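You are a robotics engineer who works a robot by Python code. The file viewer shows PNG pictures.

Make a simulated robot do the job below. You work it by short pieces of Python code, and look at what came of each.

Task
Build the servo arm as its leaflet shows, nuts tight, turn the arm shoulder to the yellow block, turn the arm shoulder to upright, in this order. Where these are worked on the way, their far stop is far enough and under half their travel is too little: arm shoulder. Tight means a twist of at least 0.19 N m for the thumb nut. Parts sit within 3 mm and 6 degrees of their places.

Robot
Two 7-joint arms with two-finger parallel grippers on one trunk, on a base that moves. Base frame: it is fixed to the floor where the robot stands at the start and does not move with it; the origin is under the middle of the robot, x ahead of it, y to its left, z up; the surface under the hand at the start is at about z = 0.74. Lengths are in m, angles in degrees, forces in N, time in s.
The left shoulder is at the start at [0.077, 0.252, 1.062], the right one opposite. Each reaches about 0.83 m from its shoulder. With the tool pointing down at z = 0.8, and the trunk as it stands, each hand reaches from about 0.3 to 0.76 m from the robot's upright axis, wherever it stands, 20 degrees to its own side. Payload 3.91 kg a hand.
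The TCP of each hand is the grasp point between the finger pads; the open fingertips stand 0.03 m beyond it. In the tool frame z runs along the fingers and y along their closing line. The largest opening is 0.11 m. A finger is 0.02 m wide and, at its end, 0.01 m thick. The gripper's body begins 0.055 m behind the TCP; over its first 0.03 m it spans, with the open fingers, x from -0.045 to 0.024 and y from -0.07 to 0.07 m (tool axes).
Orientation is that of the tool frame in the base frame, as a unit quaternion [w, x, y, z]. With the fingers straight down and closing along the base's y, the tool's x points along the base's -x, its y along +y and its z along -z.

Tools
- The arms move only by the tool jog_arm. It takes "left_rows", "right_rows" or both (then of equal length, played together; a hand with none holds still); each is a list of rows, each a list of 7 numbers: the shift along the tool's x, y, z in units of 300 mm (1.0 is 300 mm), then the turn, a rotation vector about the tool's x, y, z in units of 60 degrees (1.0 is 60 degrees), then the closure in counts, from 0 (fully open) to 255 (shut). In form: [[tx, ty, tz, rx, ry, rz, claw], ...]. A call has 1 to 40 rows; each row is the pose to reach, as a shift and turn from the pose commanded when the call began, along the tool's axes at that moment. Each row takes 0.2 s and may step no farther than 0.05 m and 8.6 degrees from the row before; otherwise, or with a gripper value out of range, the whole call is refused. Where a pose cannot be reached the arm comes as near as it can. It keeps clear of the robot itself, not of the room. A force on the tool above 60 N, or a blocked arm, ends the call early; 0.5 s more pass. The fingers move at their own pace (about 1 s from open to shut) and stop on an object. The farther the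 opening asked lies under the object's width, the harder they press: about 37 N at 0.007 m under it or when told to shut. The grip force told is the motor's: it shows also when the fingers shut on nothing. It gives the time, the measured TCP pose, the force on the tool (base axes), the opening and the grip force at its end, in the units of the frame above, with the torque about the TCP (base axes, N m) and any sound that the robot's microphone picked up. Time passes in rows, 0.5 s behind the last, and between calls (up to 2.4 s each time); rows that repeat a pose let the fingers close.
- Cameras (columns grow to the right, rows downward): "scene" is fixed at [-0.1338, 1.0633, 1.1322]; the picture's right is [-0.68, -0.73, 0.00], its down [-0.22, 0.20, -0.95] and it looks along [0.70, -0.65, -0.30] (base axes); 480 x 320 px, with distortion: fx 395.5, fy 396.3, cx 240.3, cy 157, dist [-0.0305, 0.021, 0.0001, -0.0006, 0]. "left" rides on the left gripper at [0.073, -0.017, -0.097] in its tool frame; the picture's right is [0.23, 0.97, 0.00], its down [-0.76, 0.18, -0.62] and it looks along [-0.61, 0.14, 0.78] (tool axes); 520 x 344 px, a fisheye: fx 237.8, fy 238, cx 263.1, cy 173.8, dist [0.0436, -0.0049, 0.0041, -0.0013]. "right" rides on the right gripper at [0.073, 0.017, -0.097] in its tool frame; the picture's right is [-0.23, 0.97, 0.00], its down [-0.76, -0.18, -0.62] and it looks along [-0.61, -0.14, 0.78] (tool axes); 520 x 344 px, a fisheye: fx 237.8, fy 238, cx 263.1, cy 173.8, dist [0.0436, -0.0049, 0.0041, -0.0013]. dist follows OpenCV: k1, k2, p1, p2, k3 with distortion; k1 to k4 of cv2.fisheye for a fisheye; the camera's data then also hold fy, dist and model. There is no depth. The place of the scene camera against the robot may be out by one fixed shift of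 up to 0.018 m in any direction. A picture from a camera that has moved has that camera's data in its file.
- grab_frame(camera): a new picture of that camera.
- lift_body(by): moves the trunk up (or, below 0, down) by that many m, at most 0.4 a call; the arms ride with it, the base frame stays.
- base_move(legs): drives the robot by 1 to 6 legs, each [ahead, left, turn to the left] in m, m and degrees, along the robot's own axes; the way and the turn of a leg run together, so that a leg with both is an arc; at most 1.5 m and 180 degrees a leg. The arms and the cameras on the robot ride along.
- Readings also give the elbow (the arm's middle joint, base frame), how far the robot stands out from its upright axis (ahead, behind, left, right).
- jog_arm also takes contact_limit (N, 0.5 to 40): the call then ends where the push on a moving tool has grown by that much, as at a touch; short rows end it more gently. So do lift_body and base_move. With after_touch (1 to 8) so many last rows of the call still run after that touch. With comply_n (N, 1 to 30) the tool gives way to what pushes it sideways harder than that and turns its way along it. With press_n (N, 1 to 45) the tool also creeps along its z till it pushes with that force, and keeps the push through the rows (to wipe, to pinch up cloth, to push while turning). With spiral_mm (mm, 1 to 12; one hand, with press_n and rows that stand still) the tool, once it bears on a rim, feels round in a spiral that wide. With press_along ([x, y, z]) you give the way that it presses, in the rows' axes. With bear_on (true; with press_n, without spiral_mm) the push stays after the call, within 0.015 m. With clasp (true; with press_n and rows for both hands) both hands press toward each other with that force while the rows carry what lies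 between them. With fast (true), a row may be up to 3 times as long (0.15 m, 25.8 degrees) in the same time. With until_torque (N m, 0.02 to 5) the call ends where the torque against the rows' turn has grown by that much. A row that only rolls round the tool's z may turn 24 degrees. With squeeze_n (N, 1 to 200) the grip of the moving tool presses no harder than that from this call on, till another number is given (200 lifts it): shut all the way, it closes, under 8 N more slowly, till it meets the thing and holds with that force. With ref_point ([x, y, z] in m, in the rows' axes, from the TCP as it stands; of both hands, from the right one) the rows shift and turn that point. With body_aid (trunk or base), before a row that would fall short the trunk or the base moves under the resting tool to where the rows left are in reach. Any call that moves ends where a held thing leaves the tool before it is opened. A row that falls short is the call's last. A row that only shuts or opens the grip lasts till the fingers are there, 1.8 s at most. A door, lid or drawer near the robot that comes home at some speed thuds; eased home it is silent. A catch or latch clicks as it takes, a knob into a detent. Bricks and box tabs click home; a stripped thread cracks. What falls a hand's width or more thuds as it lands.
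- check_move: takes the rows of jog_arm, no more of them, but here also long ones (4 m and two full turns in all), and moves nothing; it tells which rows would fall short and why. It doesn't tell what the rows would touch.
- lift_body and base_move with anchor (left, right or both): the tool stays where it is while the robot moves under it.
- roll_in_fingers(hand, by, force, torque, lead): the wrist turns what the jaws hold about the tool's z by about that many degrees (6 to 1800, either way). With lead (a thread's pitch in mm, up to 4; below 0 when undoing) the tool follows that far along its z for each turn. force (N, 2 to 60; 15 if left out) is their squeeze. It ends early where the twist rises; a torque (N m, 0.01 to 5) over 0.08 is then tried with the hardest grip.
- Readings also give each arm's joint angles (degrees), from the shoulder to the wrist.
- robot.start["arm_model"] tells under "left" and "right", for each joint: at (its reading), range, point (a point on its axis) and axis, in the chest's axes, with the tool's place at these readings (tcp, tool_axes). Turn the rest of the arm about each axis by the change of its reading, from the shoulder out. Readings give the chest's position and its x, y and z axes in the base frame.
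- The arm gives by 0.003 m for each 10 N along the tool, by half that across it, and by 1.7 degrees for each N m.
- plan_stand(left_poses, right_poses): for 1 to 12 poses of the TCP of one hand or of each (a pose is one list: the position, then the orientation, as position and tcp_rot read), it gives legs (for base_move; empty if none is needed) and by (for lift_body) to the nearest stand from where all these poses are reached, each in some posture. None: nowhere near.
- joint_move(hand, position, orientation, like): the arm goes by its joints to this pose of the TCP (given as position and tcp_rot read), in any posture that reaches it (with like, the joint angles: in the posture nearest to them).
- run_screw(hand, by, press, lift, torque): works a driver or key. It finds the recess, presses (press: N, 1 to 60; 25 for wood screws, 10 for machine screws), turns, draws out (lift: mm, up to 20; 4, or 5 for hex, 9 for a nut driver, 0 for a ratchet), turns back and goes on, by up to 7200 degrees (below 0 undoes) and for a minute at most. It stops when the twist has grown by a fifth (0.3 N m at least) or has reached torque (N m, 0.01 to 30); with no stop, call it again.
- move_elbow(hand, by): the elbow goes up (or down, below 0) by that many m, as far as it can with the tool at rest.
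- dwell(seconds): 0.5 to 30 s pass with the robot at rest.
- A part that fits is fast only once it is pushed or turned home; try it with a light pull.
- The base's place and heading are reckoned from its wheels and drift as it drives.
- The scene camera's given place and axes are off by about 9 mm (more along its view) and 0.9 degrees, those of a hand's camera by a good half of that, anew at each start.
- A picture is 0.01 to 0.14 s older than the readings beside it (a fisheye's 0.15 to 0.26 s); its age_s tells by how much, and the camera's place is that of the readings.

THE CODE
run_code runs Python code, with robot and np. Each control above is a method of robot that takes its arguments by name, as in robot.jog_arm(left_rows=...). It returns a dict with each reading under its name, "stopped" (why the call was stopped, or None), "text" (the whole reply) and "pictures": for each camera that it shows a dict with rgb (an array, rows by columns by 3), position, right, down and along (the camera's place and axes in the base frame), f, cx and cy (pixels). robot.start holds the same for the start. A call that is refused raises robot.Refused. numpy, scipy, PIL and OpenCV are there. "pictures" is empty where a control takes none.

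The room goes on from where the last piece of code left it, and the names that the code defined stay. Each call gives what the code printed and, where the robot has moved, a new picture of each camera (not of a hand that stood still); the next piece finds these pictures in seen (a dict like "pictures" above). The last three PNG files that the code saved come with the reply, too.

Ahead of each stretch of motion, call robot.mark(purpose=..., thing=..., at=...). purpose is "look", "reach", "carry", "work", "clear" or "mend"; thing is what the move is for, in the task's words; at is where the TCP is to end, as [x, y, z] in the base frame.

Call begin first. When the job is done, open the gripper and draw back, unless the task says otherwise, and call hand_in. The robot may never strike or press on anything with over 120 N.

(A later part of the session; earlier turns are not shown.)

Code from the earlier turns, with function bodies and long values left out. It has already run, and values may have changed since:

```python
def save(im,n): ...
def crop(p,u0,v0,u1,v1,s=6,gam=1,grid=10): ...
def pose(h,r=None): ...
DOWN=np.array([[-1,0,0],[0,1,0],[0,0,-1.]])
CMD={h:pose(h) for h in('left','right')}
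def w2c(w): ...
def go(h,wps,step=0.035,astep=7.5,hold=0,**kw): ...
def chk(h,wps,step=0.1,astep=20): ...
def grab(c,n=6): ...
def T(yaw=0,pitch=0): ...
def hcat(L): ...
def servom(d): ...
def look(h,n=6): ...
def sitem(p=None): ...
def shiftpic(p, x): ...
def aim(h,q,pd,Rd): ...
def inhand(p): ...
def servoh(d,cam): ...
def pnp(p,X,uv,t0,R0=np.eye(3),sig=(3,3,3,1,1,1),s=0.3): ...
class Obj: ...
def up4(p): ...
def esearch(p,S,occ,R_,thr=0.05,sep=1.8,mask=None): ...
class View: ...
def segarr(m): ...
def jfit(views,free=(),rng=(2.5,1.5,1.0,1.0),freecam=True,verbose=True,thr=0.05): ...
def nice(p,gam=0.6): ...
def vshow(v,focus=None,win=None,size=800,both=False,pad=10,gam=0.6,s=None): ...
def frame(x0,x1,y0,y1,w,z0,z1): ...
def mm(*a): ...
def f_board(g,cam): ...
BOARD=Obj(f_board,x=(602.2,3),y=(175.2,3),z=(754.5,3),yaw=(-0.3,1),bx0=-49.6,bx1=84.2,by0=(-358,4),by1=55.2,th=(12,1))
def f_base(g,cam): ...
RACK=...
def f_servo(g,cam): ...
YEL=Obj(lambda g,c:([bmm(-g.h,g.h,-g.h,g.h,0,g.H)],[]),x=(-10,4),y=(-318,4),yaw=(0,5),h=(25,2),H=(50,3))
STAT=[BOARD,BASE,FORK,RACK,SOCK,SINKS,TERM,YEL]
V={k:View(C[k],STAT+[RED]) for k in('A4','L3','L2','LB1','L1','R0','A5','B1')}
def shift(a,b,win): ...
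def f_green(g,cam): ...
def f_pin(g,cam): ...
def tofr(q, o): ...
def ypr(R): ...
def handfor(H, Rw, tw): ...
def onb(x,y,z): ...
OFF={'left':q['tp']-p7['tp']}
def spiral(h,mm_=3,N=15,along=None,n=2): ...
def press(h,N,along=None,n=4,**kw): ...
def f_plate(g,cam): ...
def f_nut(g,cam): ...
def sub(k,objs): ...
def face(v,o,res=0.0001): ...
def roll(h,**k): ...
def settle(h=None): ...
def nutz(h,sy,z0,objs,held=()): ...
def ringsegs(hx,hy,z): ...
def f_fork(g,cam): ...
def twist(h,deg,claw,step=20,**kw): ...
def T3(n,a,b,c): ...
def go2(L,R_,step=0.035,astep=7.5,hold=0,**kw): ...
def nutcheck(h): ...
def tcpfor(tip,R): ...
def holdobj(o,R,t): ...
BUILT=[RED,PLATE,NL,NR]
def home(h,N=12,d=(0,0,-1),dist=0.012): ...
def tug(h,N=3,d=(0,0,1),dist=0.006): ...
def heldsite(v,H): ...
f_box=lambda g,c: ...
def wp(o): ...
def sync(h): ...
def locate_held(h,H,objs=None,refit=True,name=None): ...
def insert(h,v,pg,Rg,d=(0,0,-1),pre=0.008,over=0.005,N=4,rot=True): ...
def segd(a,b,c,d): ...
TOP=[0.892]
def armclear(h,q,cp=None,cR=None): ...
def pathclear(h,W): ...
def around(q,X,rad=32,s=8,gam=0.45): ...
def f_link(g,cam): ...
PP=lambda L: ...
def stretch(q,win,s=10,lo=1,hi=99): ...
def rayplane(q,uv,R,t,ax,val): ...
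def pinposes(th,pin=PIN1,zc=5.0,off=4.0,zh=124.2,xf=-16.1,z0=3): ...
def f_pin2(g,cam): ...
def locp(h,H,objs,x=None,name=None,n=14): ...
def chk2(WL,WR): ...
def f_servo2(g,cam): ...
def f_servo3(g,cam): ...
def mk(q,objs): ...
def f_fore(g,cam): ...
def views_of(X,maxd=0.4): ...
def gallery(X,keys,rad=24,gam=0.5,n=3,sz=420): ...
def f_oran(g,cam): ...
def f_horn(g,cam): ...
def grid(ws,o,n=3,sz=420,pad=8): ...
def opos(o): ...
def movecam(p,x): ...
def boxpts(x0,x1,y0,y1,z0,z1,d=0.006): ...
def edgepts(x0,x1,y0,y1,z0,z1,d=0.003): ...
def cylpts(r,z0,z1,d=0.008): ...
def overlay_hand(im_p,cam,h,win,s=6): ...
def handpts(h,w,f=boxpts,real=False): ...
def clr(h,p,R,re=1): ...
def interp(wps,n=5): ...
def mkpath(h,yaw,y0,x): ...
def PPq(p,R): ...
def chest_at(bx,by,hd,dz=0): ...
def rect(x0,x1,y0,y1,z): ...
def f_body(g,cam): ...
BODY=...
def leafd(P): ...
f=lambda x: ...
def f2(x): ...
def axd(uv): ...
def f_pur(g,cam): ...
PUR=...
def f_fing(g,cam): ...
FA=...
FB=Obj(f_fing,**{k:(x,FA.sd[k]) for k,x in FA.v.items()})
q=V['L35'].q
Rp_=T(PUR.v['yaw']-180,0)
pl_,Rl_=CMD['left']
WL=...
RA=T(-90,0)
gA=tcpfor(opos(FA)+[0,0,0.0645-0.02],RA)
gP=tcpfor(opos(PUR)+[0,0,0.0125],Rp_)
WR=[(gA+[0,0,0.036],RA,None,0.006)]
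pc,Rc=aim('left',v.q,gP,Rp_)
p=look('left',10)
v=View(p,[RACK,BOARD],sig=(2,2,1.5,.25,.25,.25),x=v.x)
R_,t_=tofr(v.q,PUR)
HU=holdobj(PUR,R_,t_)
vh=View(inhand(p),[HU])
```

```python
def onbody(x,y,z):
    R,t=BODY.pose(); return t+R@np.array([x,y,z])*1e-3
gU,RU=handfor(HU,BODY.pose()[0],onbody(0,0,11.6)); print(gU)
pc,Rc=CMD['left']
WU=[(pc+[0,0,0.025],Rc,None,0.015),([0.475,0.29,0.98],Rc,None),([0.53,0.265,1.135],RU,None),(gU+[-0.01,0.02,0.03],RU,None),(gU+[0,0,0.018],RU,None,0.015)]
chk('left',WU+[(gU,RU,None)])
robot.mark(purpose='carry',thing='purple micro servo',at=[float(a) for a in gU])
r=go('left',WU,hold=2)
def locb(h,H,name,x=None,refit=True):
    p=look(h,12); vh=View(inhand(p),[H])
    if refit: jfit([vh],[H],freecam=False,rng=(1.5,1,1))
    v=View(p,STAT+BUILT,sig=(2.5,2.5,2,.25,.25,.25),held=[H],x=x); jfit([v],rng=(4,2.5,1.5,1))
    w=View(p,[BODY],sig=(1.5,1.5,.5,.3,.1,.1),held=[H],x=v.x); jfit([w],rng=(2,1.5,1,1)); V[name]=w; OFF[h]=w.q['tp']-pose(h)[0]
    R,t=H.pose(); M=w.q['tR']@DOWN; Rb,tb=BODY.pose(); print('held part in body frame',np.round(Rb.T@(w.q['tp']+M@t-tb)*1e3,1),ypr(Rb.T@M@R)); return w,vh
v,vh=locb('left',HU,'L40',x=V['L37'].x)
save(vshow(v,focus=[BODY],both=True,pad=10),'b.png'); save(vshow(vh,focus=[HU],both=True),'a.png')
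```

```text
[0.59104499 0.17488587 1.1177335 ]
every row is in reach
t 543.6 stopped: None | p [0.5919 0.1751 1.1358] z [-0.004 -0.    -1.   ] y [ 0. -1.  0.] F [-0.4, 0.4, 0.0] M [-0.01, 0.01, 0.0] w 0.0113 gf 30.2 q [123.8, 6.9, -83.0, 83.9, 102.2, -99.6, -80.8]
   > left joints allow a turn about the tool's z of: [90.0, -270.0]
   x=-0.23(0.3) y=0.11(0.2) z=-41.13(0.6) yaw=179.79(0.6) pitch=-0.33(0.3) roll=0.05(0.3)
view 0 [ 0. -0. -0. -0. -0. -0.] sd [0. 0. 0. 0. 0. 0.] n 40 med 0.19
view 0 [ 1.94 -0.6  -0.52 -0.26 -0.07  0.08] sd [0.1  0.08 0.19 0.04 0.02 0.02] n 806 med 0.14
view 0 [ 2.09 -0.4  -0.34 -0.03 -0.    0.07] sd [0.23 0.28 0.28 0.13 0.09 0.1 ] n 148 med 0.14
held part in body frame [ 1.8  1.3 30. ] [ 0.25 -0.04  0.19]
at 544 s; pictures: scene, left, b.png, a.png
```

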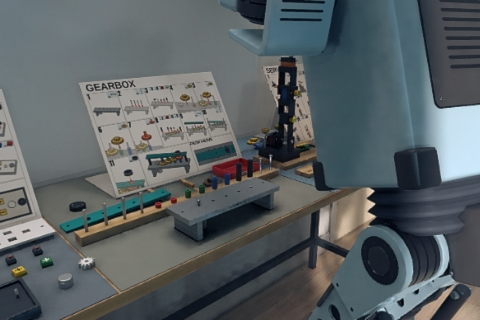

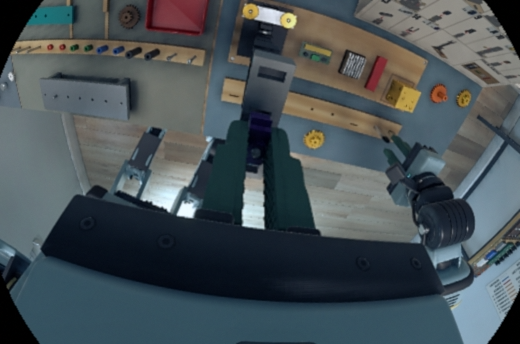

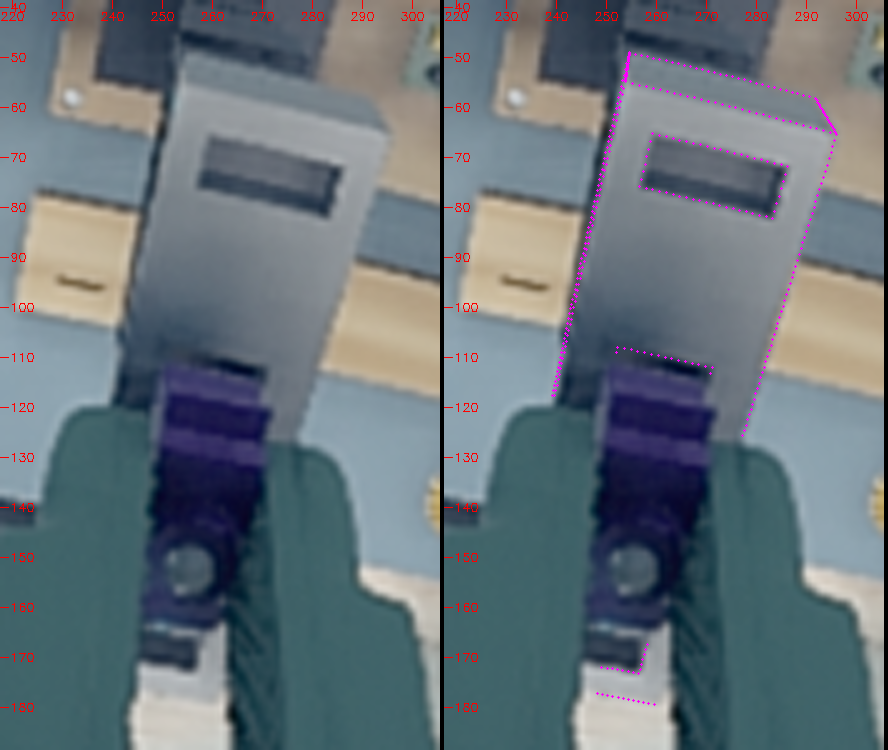

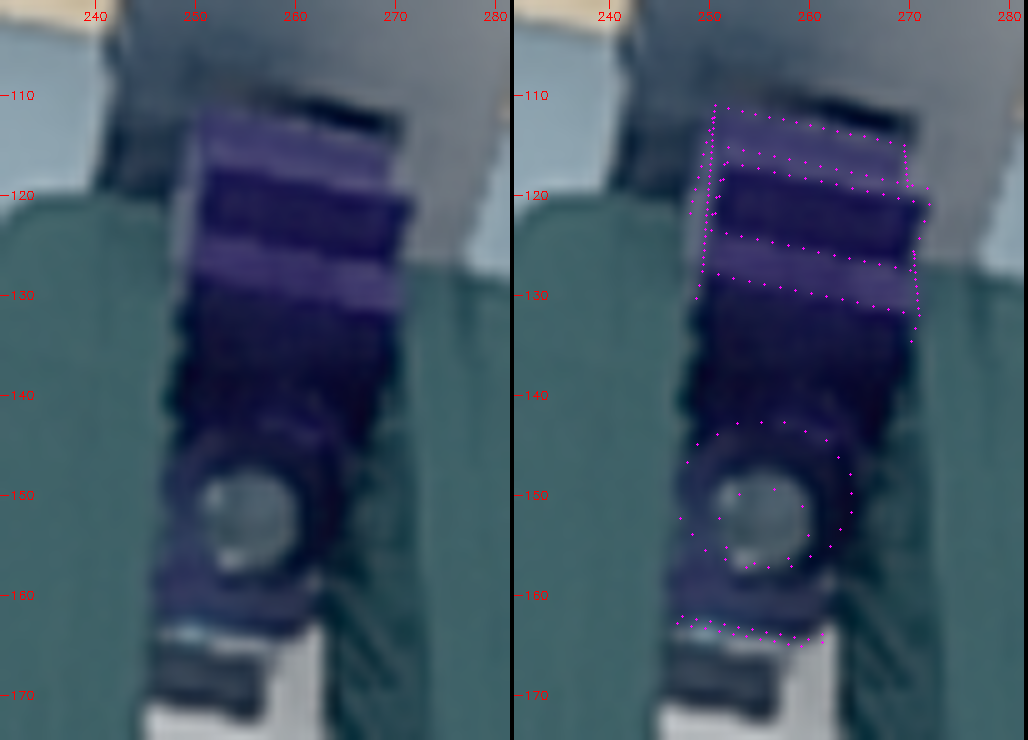

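```python
pg,Rg=handfor(HU,BODY.pose()[0],onbody(0,0,11.6))
r=insert('left',v,pg,Rg,pre=0.013,over=0.005,N=4,rot=False)
```

```text
t 545.8 stopped: stopped in row 8 (left hand): the force on the tool changed by as much as was asked; the commanded pose now lies on the row's line, as far along as the tool got | p [0.5894 0.1752 1.1178] z [-0.004 -0.    -1.   ] y [ 0. -1.  0.] F [0.4, -0.4, -1.0] M [-0.05, -0.02, -0.02] w 0.0113 gf 30.2 q [121.9, 7.0, -83.8, 85.4, 100.6, -98.3, -80.0]
   > left joints allow a turn about the tool's z of: [90.0, -270.0]
   > heard: snap
   > stopped in row 8 (left hand): the force on the tool changed by as much as was asked; the commanded pose now lies on the row's line, as far along as the tool got
from goal mm [-0.7  1.3  0.4]
at 546 s; pictures: scene, left
```

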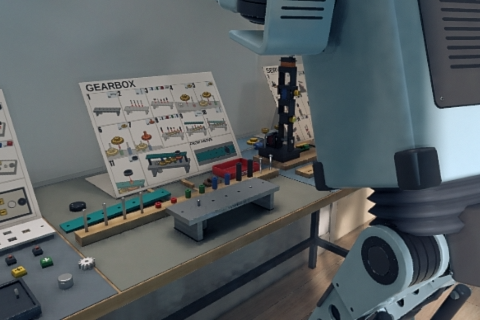

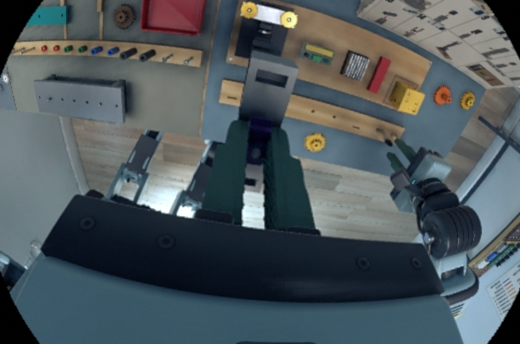

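```python
robot.mark(purpose='work',thing='purple micro servo',at=[float(a) for a in pg])
r=home('left',12); r=tug('left',3)
v,vh=locb('left',HU,'L41',x=v.x)
v=V['R36']; gA=tcpfor(opos(FA)+[0,0,0.0645-0.021],RA); pc,Rc=aim('right',v.q,gA,RA); print(gA,pc)
robot.mark(purpose='reach',thing='first finger part',at=[float(a) for a in gA])
r=go('right',[(pc+[0,0,0.012],Rc,None,0.02),(pc,Rc,w2c(0.016),0.012)],hold=1)
r=go('right',[(pc,Rc,255)],squeeze_n=12)
r=go('right',[(pc,Rc,255)],squeeze_n=32,hold=1)
p=look('right',12); v=View(p,[FB,RACK,BOARD,YEL],sig=(2,2,1.5,.25,.25,.25),x=v.x); jfit([v],rng=(3,2,1.5,1)); V['R37']=v
R_,t_=tofr(v.q,FA); HA=holdobj(FA,R_,t_); print(HA.v)
vh=View(inhand(p),[HA]); save(vshow(vh,focus=[HA],both=True,pad=15),'b.png')
```

```text
t 547.1 stopped: stopped in row 4 (left hand): the force on the tool changed by as much as was asked; the commanded pose now lies on the row's line, as far along as the tool got | p [0.5896 0.1747 1.1178] z [-0.004  0.002 -1.   ] y [-0.    -1.    -0.002] F [0.4, -0.8, 0.5] M [-0.03, 0.03, 0.0] w 0.0113 gf 30.4 q [121.8, 6.8, -83.6, 85.1, 100.5, -98.5, -80.1]
   > left joints allow a turn about the tool's z of: [90.0, -270.0]
   > stopped in row 4 (left hand): the force on the tool changed by as much as was asked; the commanded pose now lies on the row's line, as far along as the tool got
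moved mm [ 0.2 -0.5  0. ]
t 548.1 stopped: stopped in row 3 (left hand): the force on the tool changed by as much as was asked; the commanded pose now lies on the row's line, as far along as the tool got | p [0.5905 0.174  1.1182] z [-0.004 -0.    -1.   ] y [ 0. -1.  0.] F [-0.5, -0.1, 1.5] M [0.01, 0.01, 0.04] w 0.0113 gf 31.2 q [121.8, 6.9, -83.4, 85.1, 100.4, -98.6, -80.1]
   > left joints allow a turn about the tool's z of: [90.0, -270.0]
   > heard: pop
   > stopped in row 3 (left hand): the force on the tool changed by as much as was asked; the commanded pose now lies on the row's line, as far along as the tool got
moved mm [ 0.9 -0.7  0.4]
   x=0.15(0.3) y=0.19(0.2) z=-41.37(0.6) yaw=179.74(0.6) pitch=-0.01(0.3) roll=0.06(0.3)
view 0 [-0. -0. -0. -0.  0. -0.] sd [0. 0. 0. 0. 0. 0.] n 29 med 0.12
view 0 [ 1.18  1.28  0.07 -0.01 -0.03  0.07] sd [0.08 0.07 0.15 0.03 0.02 0.01] n 835 med 0.14
view 0 [1.29 1.56 0.18 0.39 0.05 0.08] sd [0.19 0.24 0.23 0.12 0.08 0.09] n 217 med 0.25
held part in body frame [-0.2 -0.6 13. ] [0.44 0.24 0.11]
[ 0.49059693 -0.13517684  0.8255    ] [ 0.48736818 -0.13511183  0.82529275]
t 549.1 stopped: None | p [ 0.4882 -0.1354  0.8256] z [ 0.006  0.003 -1.   ] y [ 1.    -0.004  0.006] F [0.3, 0.2, -0.3] M [0.02, 0.03, -0.01] w 0.016 gf 0.1 q [105.9, 57.3, -114.1, 97.4, -96.8, 62.0, -67.7]
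   > right joints allow a turn about the tool's z of: [240.0, -100.0]
t 550.1 stopped: None | p [ 0.4867 -0.1358  0.8262] z [ 0.006  0.003 -1.   ] y [ 1.    -0.004  0.006] F [-0.1, -0.1, 0.8] M [0.02, 0.04, -0.05] w 0.0064 gf 11.2 q [106.0, 57.4, -114.1, 97.6, -96.9, 62.1, -67.7]
   > right joints allow a turn about the tool's z of: [240.0, -100.0]
t 550.6 stopped: None | p [ 0.4867 -0.1358  0.8263] z [ 0.006  0.003 -1.   ] y [ 1.    -0.003  0.006] F [-0.8, 0.3, 0.3] M [0.02, -0.01, 0.02] w 0.0059 gf 33.0 q [106.0, 57.5, -114.1, 97.6, -96.9, 62.1, -67.7]
   > right joints allow a turn about the tool's z of: [240.0, -100.0]
view 0 [ 2.22 -1.08 -1.71  0.01  0.04 -0.13] sd [0.2  0.24 0.17 0.07 0.06 0.07] n 453 med 0.13
{'x': -0.13772979010753386, 'y': 0.816455471605568, 'z': -72.41104551494391, 'yaw': 89.65, 'pitch': 0.54, 'roll': -0.23, 'H': 64.57471994691704, 'z1': 47.8404264265894, 't': 3.037292448421846, 'tt': 3.3040657461852487, 'w0': 8.235475876839116, 'w3': 7.246068159525112, 'w2': 6.639584082052874, 'w1': 4.778020408930335}
at 551 s; pictures: scene, right, b.png
```

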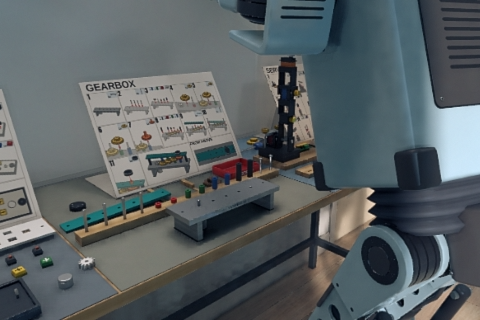

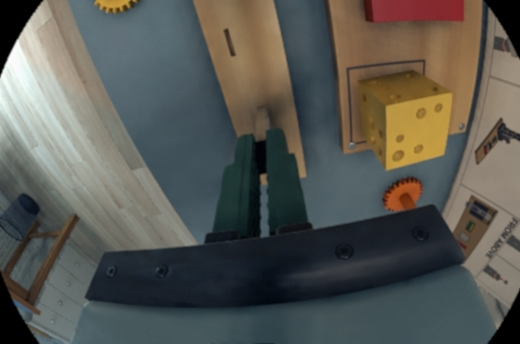

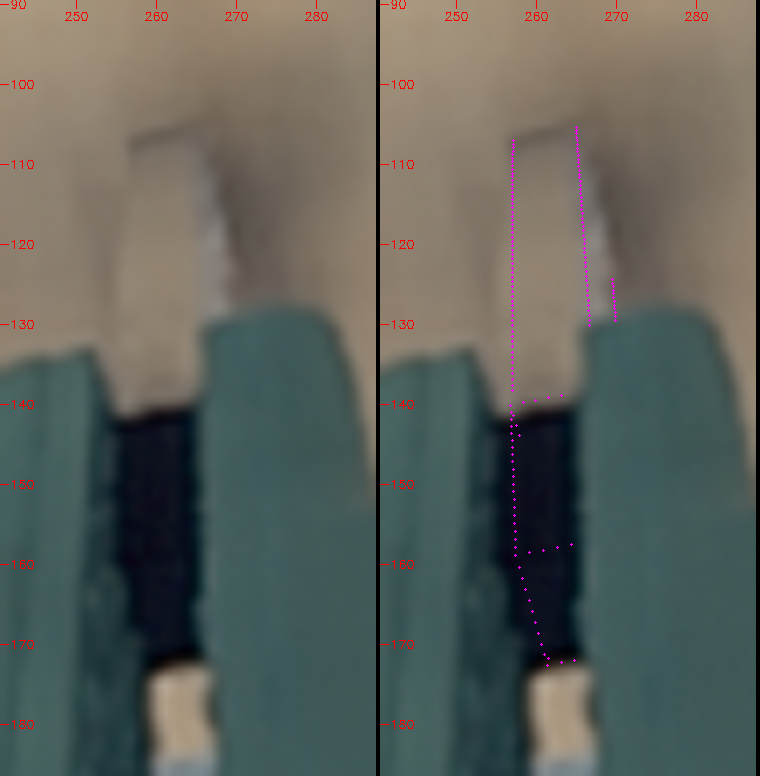

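```python
HA.set(y=0.0,pitch=0,roll=0)
robot.mark(purpose='mend',thing='purple micro servo',at=[float(a) for a in pg+[0,0,0.014]])
pc,Rc=CMD['left']
r=go('left',[(pc+[0,0,0.013],Rc,None,0.003)],contact_limit=4,hold=2)
p=look('left',12); v0=View(p,STAT+BUILT[:7],sig=(2.5,2.5,2,.25,.25,.25),held=[HU],x=V['L40'].x); jfit([v0],rng=(4,2.5,1.5,1))
v0.objs=STAT+BUILT
save(vshow(v0,focus=[BODY],both=True,pad=10),'a.png')
v,vh=locb('left',HU,'L42',x=v0.x)
ps=grab('scene',20); save(crop(ps,262,45,322,85,14,gam=0.6),'c.png')
```

```text
t 552.2 stopped: None | p [0.5896 0.1741 1.1298] z [-0.004 -0.    -1.   ] y [ 0. -1.  0.] F [-0.6, 1.3, -0.2] M [0.01, -0.04, -0.01] w 0.0113 gf 30.4 q [122.7, 6.6, -82.6, 84.3, 101.1, -99.7, -80.3]
   > left joints allow a turn about the tool's z of: [90.0, -270.0]
view 0 [ 3.7   0.42 -1.31 -0.1   0.16 -0.04] sd [0.65 0.56 0.47 0.04 0.09 0.07] n 674 med 0.14
   x=-0.18(0.3) y=0.08(0.2) z=-41.25(0.6) yaw=179.90(0.6) pitch=-0.31(0.3) roll=0.03(0.3)
view 0 [ 0. -0. -0. -0. -0. -0.] sd [0. 0. 0. 0. 0. 0.] n 38 med 0.24
view 0 [ 1.65 -0.02  0.13 -0.1  -0.11  0.04] sd [0.1  0.08 0.17 0.04 0.02 0.02] n 840 med 0.22
view 0 [ 1.78  0.15  0.33  0.17 -0.05  0.06] sd [0.21 0.26 0.24 0.14 0.09 0.1 ] n 220 med 0.24
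held part in body frame [ 0.1 -0.1 24.6] [ 0.39 -0.15  0.11]
at 552 s; pictures: scene, left, a.png, c.png
```

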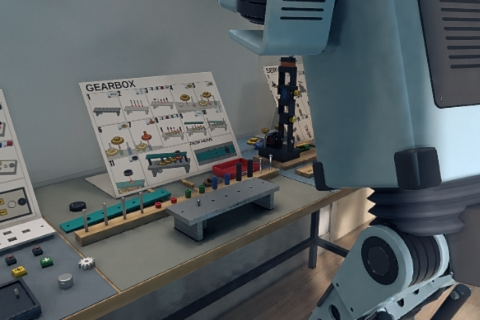

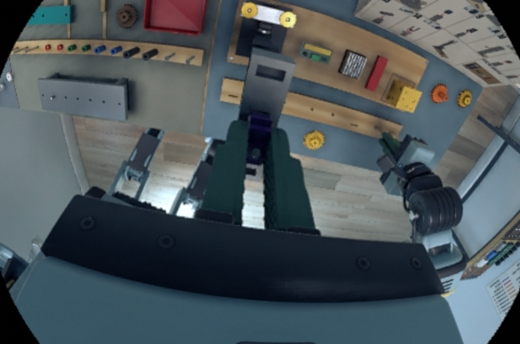

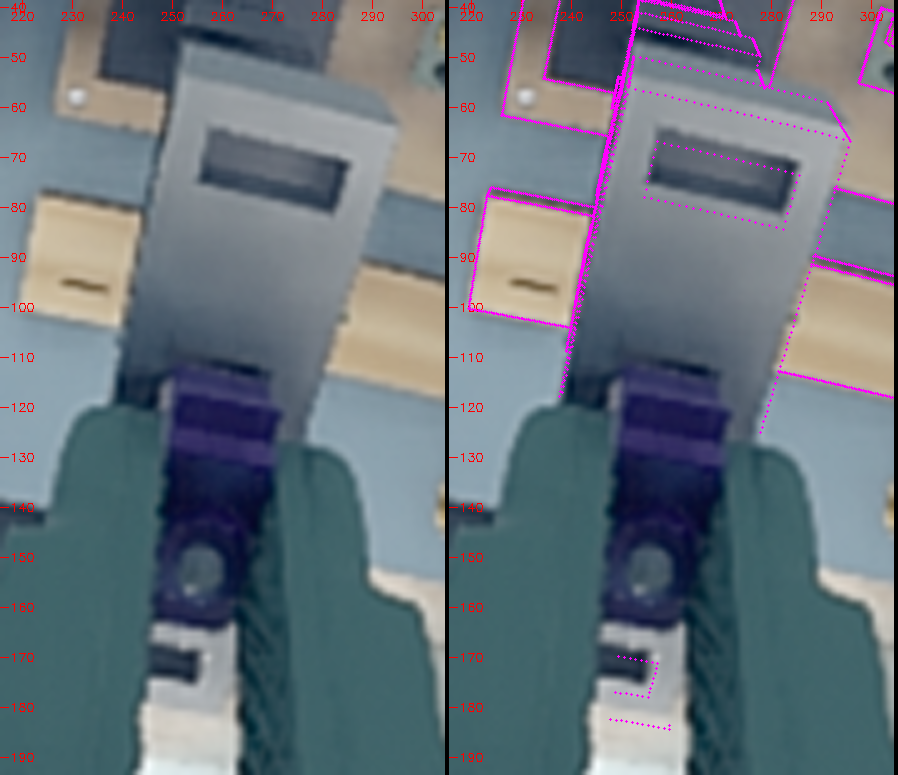

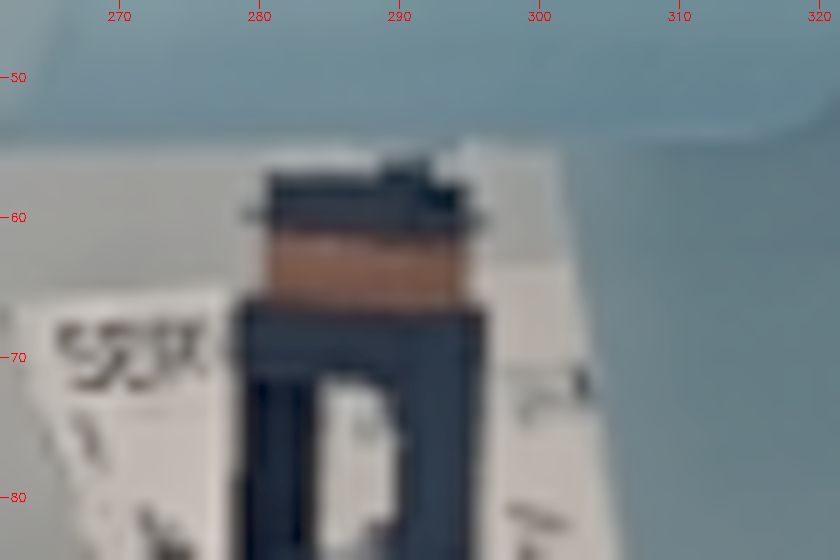

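```python
robot.mark(purpose='mend',thing='purple micro servo',at=[float(a) for a in pg])
pg,Rg=handfor(HU,BODY.pose()[0],onbody(0,0,11.6))
r=insert('left',v,pg,Rg,pre=0.010,over=0.010,N=16,rot=False)
```

```text
t 554.7 stopped: stopped in row 9 (left hand): the force on the tool changed by as much as was asked; the commanded pose now lies on the row's line, as far along as the tool got | p [0.5887 0.1749 1.1179] z [-0.002 -0.002 -1.   ] y [ 0.    -1.     0.002] F [-0.7, -0.4, -0.1] M [0.07, 0.1, 0.01] w 0.0113 gf 31.1 q [121.3, 7.0, -82.9, 85.4, 99.8, -98.8, -79.9]
   > left joints allow a turn about the tool's z of: [90.0, -270.0]
   > heard: snap
   > stopped in row 9 (left hand): the force on the tool changed by as much as was asked; the commanded pose now lies on the row's line, as far along as the tool got
from goal mm [-1.   0.6  1.1]
at 555 s; pictures: scene, left
```

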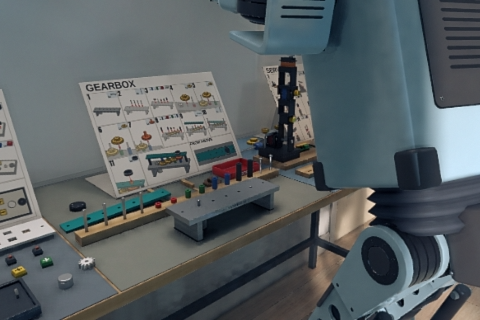

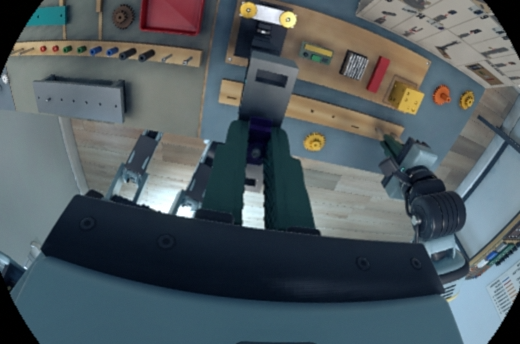

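```python
robot.mark(purpose='work',thing='purple micro servo',at=[float(a) for a in pg])
r=tug('left',3)
v,vh=locb('left',HU,'L43',x=v.x)
```

```text
t 555.7 stopped: stopped in row 3 (left hand): the force on the tool changed by as much as was asked; the commanded pose now lies on the row's line, as far along as the tool got | p [0.5893 0.1739 1.1185] z [-0.002 -0.006 -1.   ] y [ 0.    -1.     0.006] F [0.0, -0.5, 2.1] M [0.0, 0.04, -0.04] w 0.0113 gf 30.7 q [121.2, 7.2, -82.7, 85.6, 99.7, -98.8, -79.8]
   > left joints allow a turn about the tool's z of: [90.0, -270.0]
   > heard: pop
   > stopped in row 3 (left hand): the force on the tool changed by as much as was asked; the commanded pose now lies on the row's line, as far along as the tool got
moved mm [ 0.6 -1.   0.6]
   x=0.18(0.3) y=0.13(0.2) z=-41.47(0.6) yaw=179.72(0.6) pitch=-0.02(0.3) roll=0.03(0.3)
view 0 [-0. -0. -0. -0.  0. -0.] sd [0. 0. 0. 0. 0. 0.] n 29 med 0.2
view 0 [ 1.77  0.28 -0.05 -0.09 -0.06  0.  ] sd [0.08 0.08 0.15 0.03 0.02 0.01] n 840 med 0.14
view 0 [ 1.86  0.47 -0.05  0.15  0.   -0.01] sd [0.18 0.26 0.24 0.16 0.08 0.1 ] n 158 med 0.13
held part in body frame [-0.3 -0.1 12.9] [ 0.23  0.08 -0.34]
at 556 s; pictures: scene
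```

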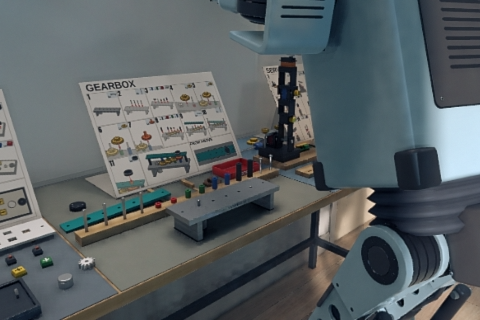

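```python
robot.mark(purpose='mend',thing='purple micro servo',at=[float(a) for a in pg])
pc,Rc=CMD['left']
r=go('left',[(pc+[0,0,0.012],Rc,None,0.004)],contact_limit=4,hold=2)
v,vh=locb('left',HU,'L44',x=v.x)
pg,Rg=handfor(HU,BODY.pose()[0],onbody(0,0,11.6))
r=insert('left',v,pg,Rg,pre=0.010,over=0.010,N=16,rot=False)
def tug2(h,N=2,d=(0,0,1),dist=0.0056,st=0.0004):
    p0=CMD[h][0].copy(); r=go(h,[(p0+np.array(d)*dist,None,None,st)],contact_limit=N); print('moved mm',np.round((pose(h)[0]-p0)*1e3,1)); return r
if 'snap' in r['text']:
    robot.mark(purpose='work',thing='purple micro servo',at=[float(a) for a in pg])
    r=tug2('left',2)
```

```text
t 556.9 stopped: None | p [0.5894 0.1748 1.1298] z [-0.002  0.002 -1.   ] y [-0.    -1.    -0.002] F [-0.2, 0.0, 0.4] M [0.01, 0.0, 0.03] w 0.0113 gf 31.0 q [122.2, 6.7, -82.0, 84.4, 100.6, -100.3, -80.2]
   > left joints allow a turn about the tool's z of: [90.0, -270.0]
   x=-0.15(0.3) y=0.08(0.2) z=-41.21(0.6) yaw=179.95(0.6) pitch=-0.28(0.3) roll=0.08(0.3)
view 0 [ 0. -0. -0. -0. -0. -0.] sd [0. 0. 0. 0. 0. 0.] n 40 med 0.14
view 0 [ 2.05 -0.45  0.33 -0.09 -0.07  0.36] sd [0.1  0.08 0.17 0.04 0.02 0.02] n 831 med 0.18
view 0 [ 2.19 -0.38  0.5   0.03 -0.01  0.37] sd [0.21 0.26 0.25 0.13 0.09 0.09] n 221 med 0.24
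held part in body frame [ 0.2  0.5 24.7] [ 0.29 -0.15  0.48]
t 559.3 stopped: stopped in row 9 (left hand): the force on the tool changed by as much as was asked; the commanded pose now lies on the row's line, as far along as the tool got | p [0.5896 0.1737 1.1171] z [-0.004  0.002 -1.   ] y [-0.    -1.    -0.002] F [-1.4, 0.7, 0.2] M [0.0, 0.0, 0.01] w 0.0113 gf 30.4 q [120.8, 6.7, -82.3, 85.0, 99.4, -99.7, -79.9]
   > left joints allow a turn about the tool's z of: [90.0, -270.0]
   > heard: snap
   > stopped in row 9 (left hand): the force on the tool changed by as much as was asked; the commanded pose now lies on the row's line, as far along as the tool got
from goal mm [ 0.3 -0.9  0.4]
t 560.8 stopped: stopped in row 5 (left hand): the force on the tool changed by as much as was asked; the commanded pose now lies on the row's line, as far along as the tool got | p [0.5897 0.1738 1.1171] z [-0.004  0.002 -1.   ] y [-0.    -1.    -0.002] F [-1.3, 0.0, -0.5] M [-0.02, 0.02, -0.01] w 0.0113 gf 30.4 q [120.8, 6.7, -82.3, 85.1, 99.4, -99.6, -79.9]
   > left joints allow a turn about the tool's z of: [90.0, -270.0]
   > stopped in row 5 (left hand): the force on the tool changed by as much as was asked; the commanded pose now lies on the row's line, as far along as the tool got
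moved mm [0.1 0.1 0. ]
at 561 s; pictures: scene
```

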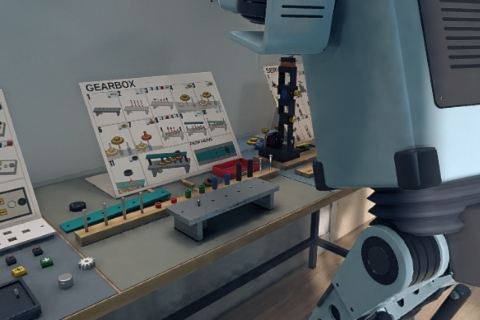

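```python
PUR.parent=BODY; PUR.set(x=(0,.3),y=(0,.3),z=(12,.7),yaw=(0,.3)); BUILT.append(PUR); TOP[0]=1.11
gA2,RA2=handfor(HA,BODY.pose()[0],onbody(37.1,0,21.65)); print(gA2,ypr(RA2@DOWN))
pl_,Rl_=CMD['left']; pc,Rc=CMD['right']
WL=[(pl_+[0,0,0.03],None,None,0.015),([0.58,0.30,1.15],None,None),([0.53,0.50,1.08],None,None)]
WR=[(pc+[0,0,0.022],Rc,None,0.011),([0.51,-0.09,0.98],RA2,None),([0.575,0.04,1.16],RA2,None),(gA2+[-0.006,-0.035,0.032],RA2,None),(gA2+[0,0,0.021],RA2,None,0.02)]
pathclear('right',WR)
if chk2(WL,WR+[(gA2,RA2,None)]):
    robot.mark(purpose='clear',thing='purple micro servo',at=[float(a) for a in WL[0][0]])
    r=go('left',[(pl_,None,w2c(0.026))],hold=1)
    robot.mark(purpose='carry',thing='first finger part',at=[float(a) for a in gA2])
    r=go2(WL,WR,hold=2)
    v,vh=locb('right',HA,'R38',refit=False,x=V['R37'].x*[1,1,0,1,1,1])
    save(vshow(v,focus=[BODY,PUR],both=True,pad=20),'b.png'); save(vshow(vh,focus=[HA],both=True,pad=20),'a.png')
```

```text
[0.62806236 0.17437723 1.15882867] [-89.96   0.     0.  ]
[ 0.487 -0.135  0.847] [ 108.   58. -113.   99.  -96.   65.  -68.] 0.0 [0.404 0.268] [ 0.222 -0.211  1.169]
[ 0.51 -0.09  0.98] [ 121.   57. -107.  107.  -87.   80.  -61.] 0.0 [0.404 0.227] [ 0.228 -0.209  1.219]
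[0.575 0.04  1.16 ] [136.  34. -97.  94. -69.  95. -50.] 0.0 [0.368 0.221] [ 0.322 -0.135  1.312]
[0.622 0.139 1.191] [137.  16. -95.  80. -66.  97. -46.] 0.0 [0.309 0.212] [ 0.383 -0.053  1.333]
[0.628 0.174 1.18 ] [136.  11. -95.  78. -66.  95. -43.] 0.0 [0.286 0.195] [ 0.399 -0.028  1.33 ]
every row is in reach
t 561.5 stopped: None | p [0.5897 0.1738 1.1172] z [-0.004  0.002 -1.   ] y [-0.    -1.    -0.002] F [0.7, 0.6, -0.4] M [-0.01, -0.01, -0.01] w 0.0262 gf 0.1 q [120.8, 6.7, -82.3, 85.1, 99.4, -99.6, -79.9]
   > left joints allow a turn about the tool's z of: [90.0, -270.0]
t 566.3 stopped: None | p [0.5309 0.4997 1.0803] z [-0.004  0.002 -1.   ] y [-0.    -1.    -0.002] F [0.1, 0.2, 0.2] M [-0.04, 0.02, -0.03] w 0.0262 gf 0.0 q [117.6, 66.6, -78.5, 143.8, 106.5, -98.3, -81.1]
   > left joints allow a turn about the tool's z of: [90.0, -250.0]
   > right joints allow a turn about the tool's z of: [230.0, -130.0]
t 566.3 stopped: None | p [0.6282 0.1746 1.1807] z [ 0.006 -0.003 -1.   ] y [ 1.    -0.003  0.006] F [0.6, 0.8, -0.4] M [0.0, 0.0, 0.01] w 0.0059 gf 33.3 q [134.5, 11.3, -93.5, 78.3, -67.5, 95.8, -42.6]
   > left joints allow a turn about the tool's z of: [90.0, -250.0]
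   > right joints allow a turn about the tool's z of: [230.0, -130.0]
view 0 [ 0.86 -0.16 -0.42  0.06 -0.04 -0.02] sd [0.18 0.18 0.27 0.06 0.03 0.03] n 657 med 0.23
view 0 [ 1.08  0.   -0.1   0.04 -0.02 -0.05] sd [0.4  0.37 0.33 0.13 0.09 0.09] n 228 med 0.13
held part in body frame [39.8 -0.1 45. ] [-0.25 -0.39 -0.25]
at 566 s; pictures: scene, right, left, b.png, a.png
```

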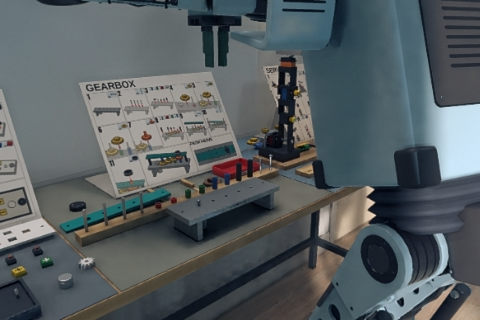

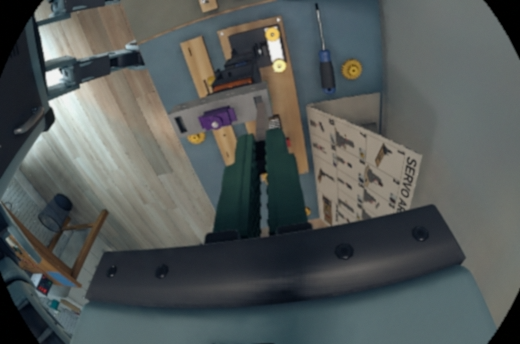

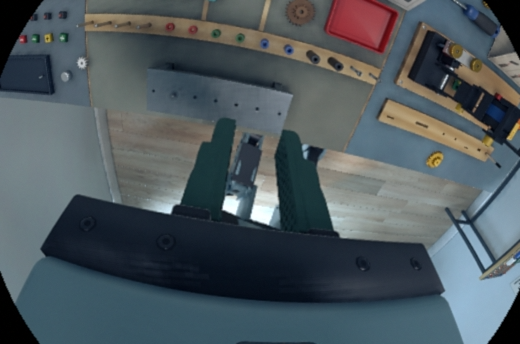

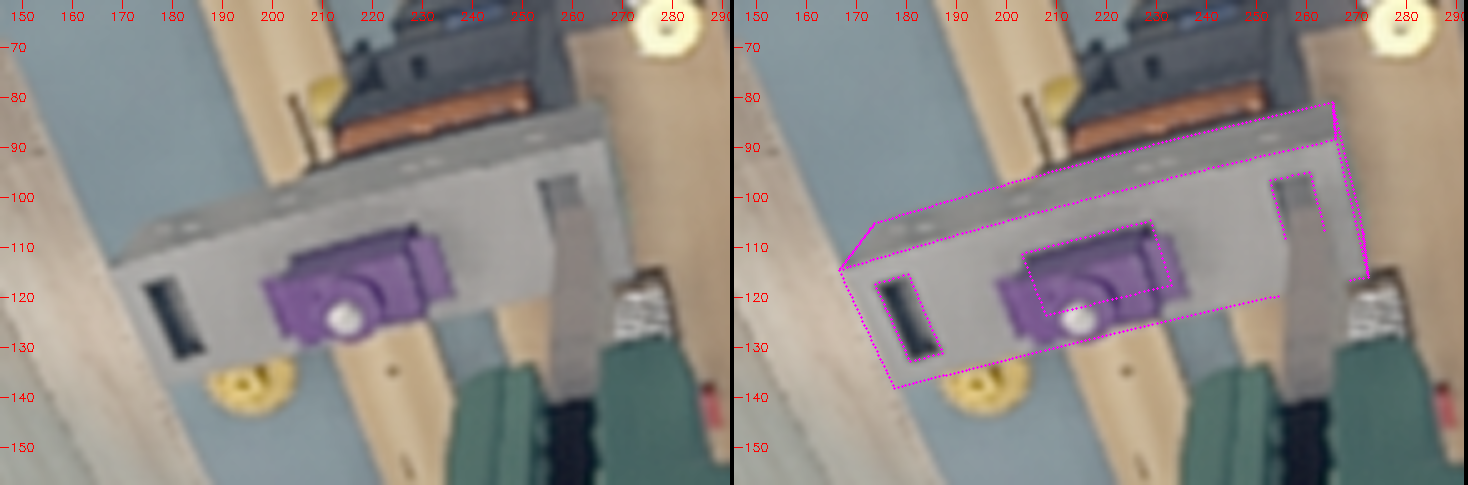

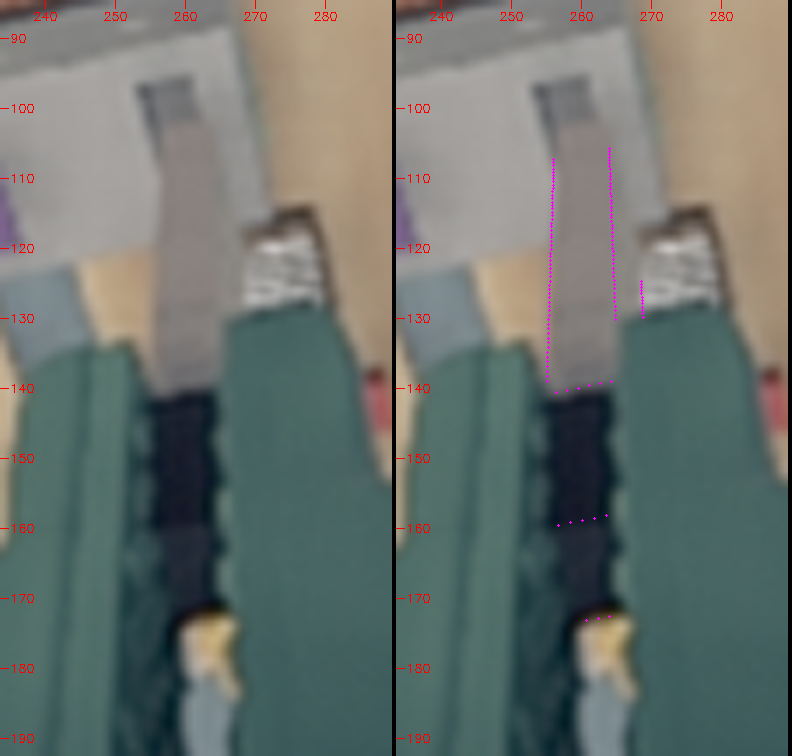

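```python
Rh,th_=HA.pose(); print('bottom',rayplane(vh.q,(260,101.7),Rh,th_,1,8.0))
def tipmove(v,H,tip,goal):
    R,t=H.pose(); M=v.q['tR']@DOWN; w=v.q['tp']+M@(t+R@np.array(tip)*1e-3); return goal-w
d=tipmove(v,HA,(0,0,-10),onbody(37.1,0,11.8)); print(d); pg=v.q['tp']+d
pc=CMD['right'][0]+d
r=go('right',[(pc+[0,0,0.014],None,None,0.003),(pc-[0,0,0.006],None,None,0.003)],contact_limit=4)
print('from goal',np.round((pose('right')[0]+OFF['right']-pg)*1e3,1))
```

```text
bottom [-0.09859211  8.         -9.50572804]
[-0.00277353  0.000122   -0.02324474]
t 568.3 stopped: stopped in row 8 (right hand): the force on the tool changed by as much as was asked; the commanded pose now lies on the row's line, as far along as the tool got | p [0.6259 0.1754 1.1684] z [ 0.007 -0.004 -1.   ] y [ 1.    -0.003  0.007] F [0.6, -0.2, 0.9] M [0.01, -0.01, 0.01] w 0.0059 gf 33.4 q [133.5, 12.1, -93.9, 80.6, -68.4, 94.5, -41.5]
   > right joints allow a turn about the tool's z of: [230.0, -130.0]
   > stopped in row 8 (right hand): the force on the tool changed by as much as was asked; the commanded pose now lies on the row's line, as far along as the tool got
from goal [ 0.5  0.7 10.9]
at 568 s; pictures: scene, right
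```

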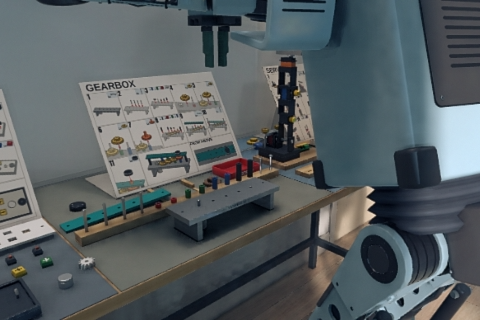

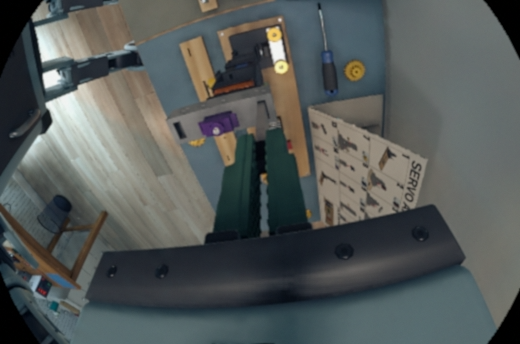

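```python
v,vh=locb('right',HA,'R39',refit=False,x=v.x)
d=tipmove(v,HA,(0,0,-10),onbody(37.1,0,11.8)); print(d)
save(hcat([stretch(v.q,(245,88,285,138),14,1,99),vshow(v,win=(245,88,285,138),s=14)]),'a.png')
save(vshow(vh,focus=[HA],both=True,pad=20),'b.png')
```

```text
view 0 [ 1.71 -1.37 -0.68  0.08 -0.07  0.02] sd [0.16 0.16 0.23 0.05 0.03 0.02] n 694 med 0.24
view 0 [ 1.76 -1.36 -0.62  0.07 -0.05 -0.01] sd [0.37 0.35 0.29 0.12 0.09 0.09] n 249 med 0.13
held part in body frame [36.3 -0.7 31.4] [-0.32 -0.57 -0.2 ]
[ 0.00068646  0.00070572 -0.00960014]
at 568 s; pictures: a.png, b.png
```

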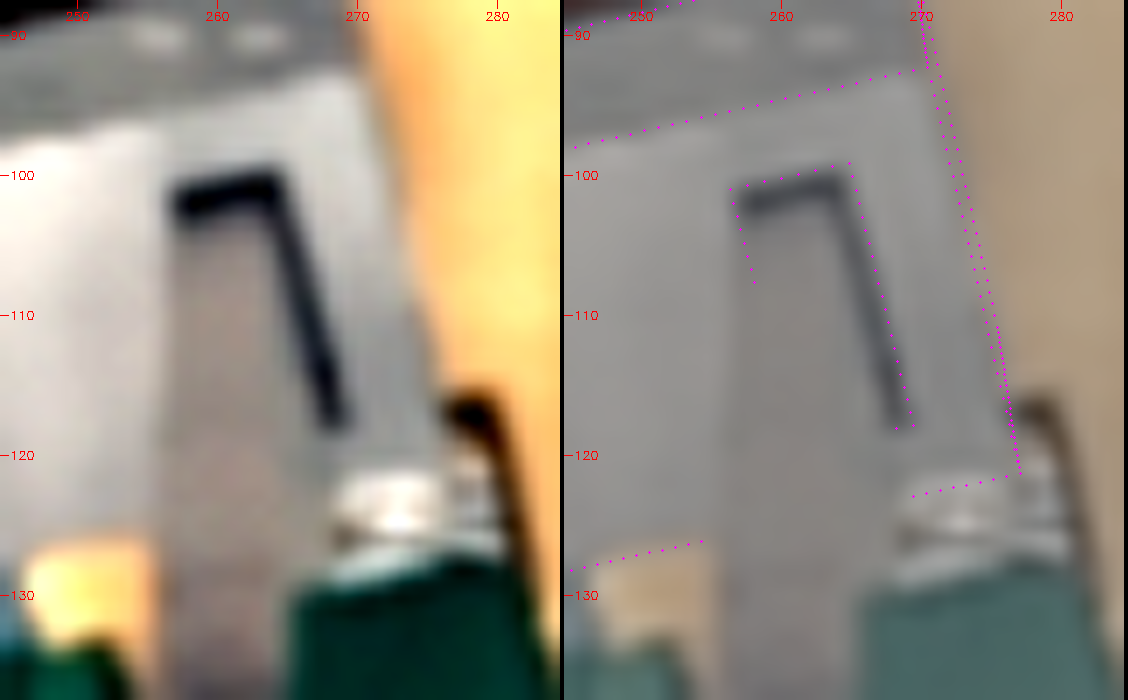

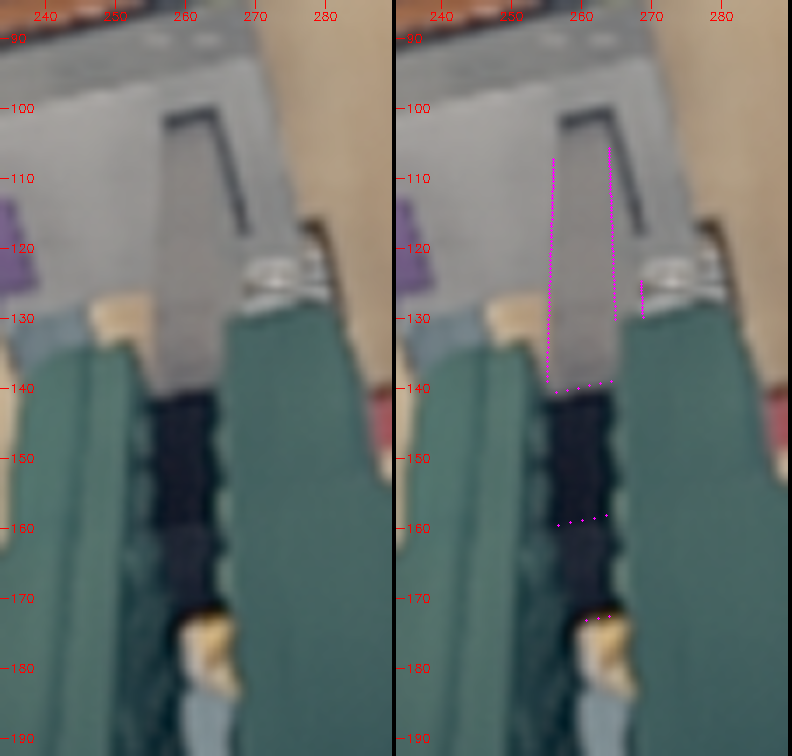

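```python
pg=v.q['tp']+d+[0,0.0005,0]
pc=CMD['right'][0].copy(); dd=np.array([0.0007,0.0013,0])
r=go('right',[(pc+dd+[0,0,0.0005],None,None,0.002),(pc+dd-[0,0,0.016],None,None,0.003)],contact_limit=4)
print('from goal',np.round((pose('right')[0]+OFF['right']-pg)*1e3,1))
```

```text
t 570.2 stopped: stopped in row 7 (right hand): the force on the tool changed by as much as was asked; the commanded pose now lies on the row's line, as far along as the tool got | p [0.6258 0.174  1.1581] z [ 0.004 -0.001 -1.   ] y [ 1.    -0.003  0.004] F [1.0, -0.1, 0.6] M [0.02, -0.01, 0.01] w 0.0059 gf 33.6 q [132.7, 12.1, -94.2, 81.2, -69.0, 93.8, -41.1]
   > right joints allow a turn about the tool's z of: [230.0, -130.0]
   > heard: snap
   > stopped in row 7 (right hand): the force on the tool changed by as much as was asked; the commanded pose now lies on the row's line, as far along as the tool got
from goal [-0.8 -2.6 -0.7]
at 570 s; pictures: scene, right
```

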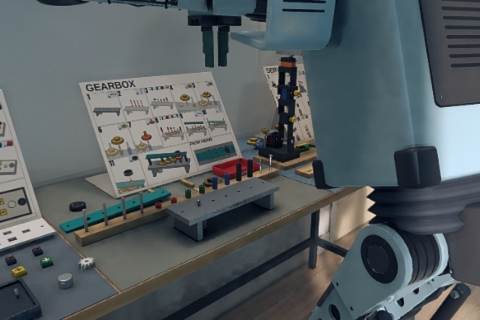

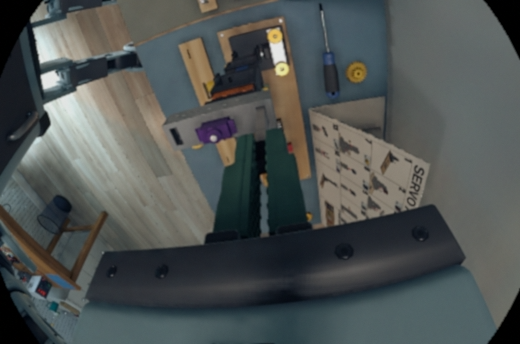

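```python
robot.mark(purpose='work',thing='first finger part',at=[float(a) for a in pg])
r=tug2('right',2)
v,vh=locb('right',HA,'R40',refit=False,x=v.x)
save(vshow(v,focus=[BODY,PUR],both=True,pad=20),'b.png')
```

```text
t 571.6 stopped: stopped in row 5 (right hand): the force on the tool changed by as much as was asked; the commanded pose now lies on the row's line, as far along as the tool got | p [0.6259 0.174  1.1582] z [ 0.004 -0.001 -1.   ] y [ 1.    -0.003  0.004] F [-0.8, 0.2, -0.6] M [0.03, 0.06, 0.01] w 0.0059 gf 33.3 q [132.7, 12.1, -94.1, 81.2, -69.0, 93.8, -41.1]
   > right joints allow a turn about the tool's z of: [230.0, -130.0]
   > stopped in row 5 (right hand): the force on the tool changed by as much as was asked; the commanded pose now lies on the row's line, as far along as the tool got
moved mm [0.1 0.  0.1]
view 0 [ 1.62 -1.52  0.17  0.03 -0.06  0.06] sd [0.23 0.19 0.28 0.05 0.03 0.03] n 665 med 0.24
view 0 [ 1.09 -1.65 -0.01  0.05 -0.05  0.05] sd [0.41 0.34 0.33 0.12 0.09 0.09] n 213 med 0.13
held part in body frame [36.8  0.2 22.2] [-0.22 -0.4  -0.04]
at 572 s; pictures: scene, b.png
```

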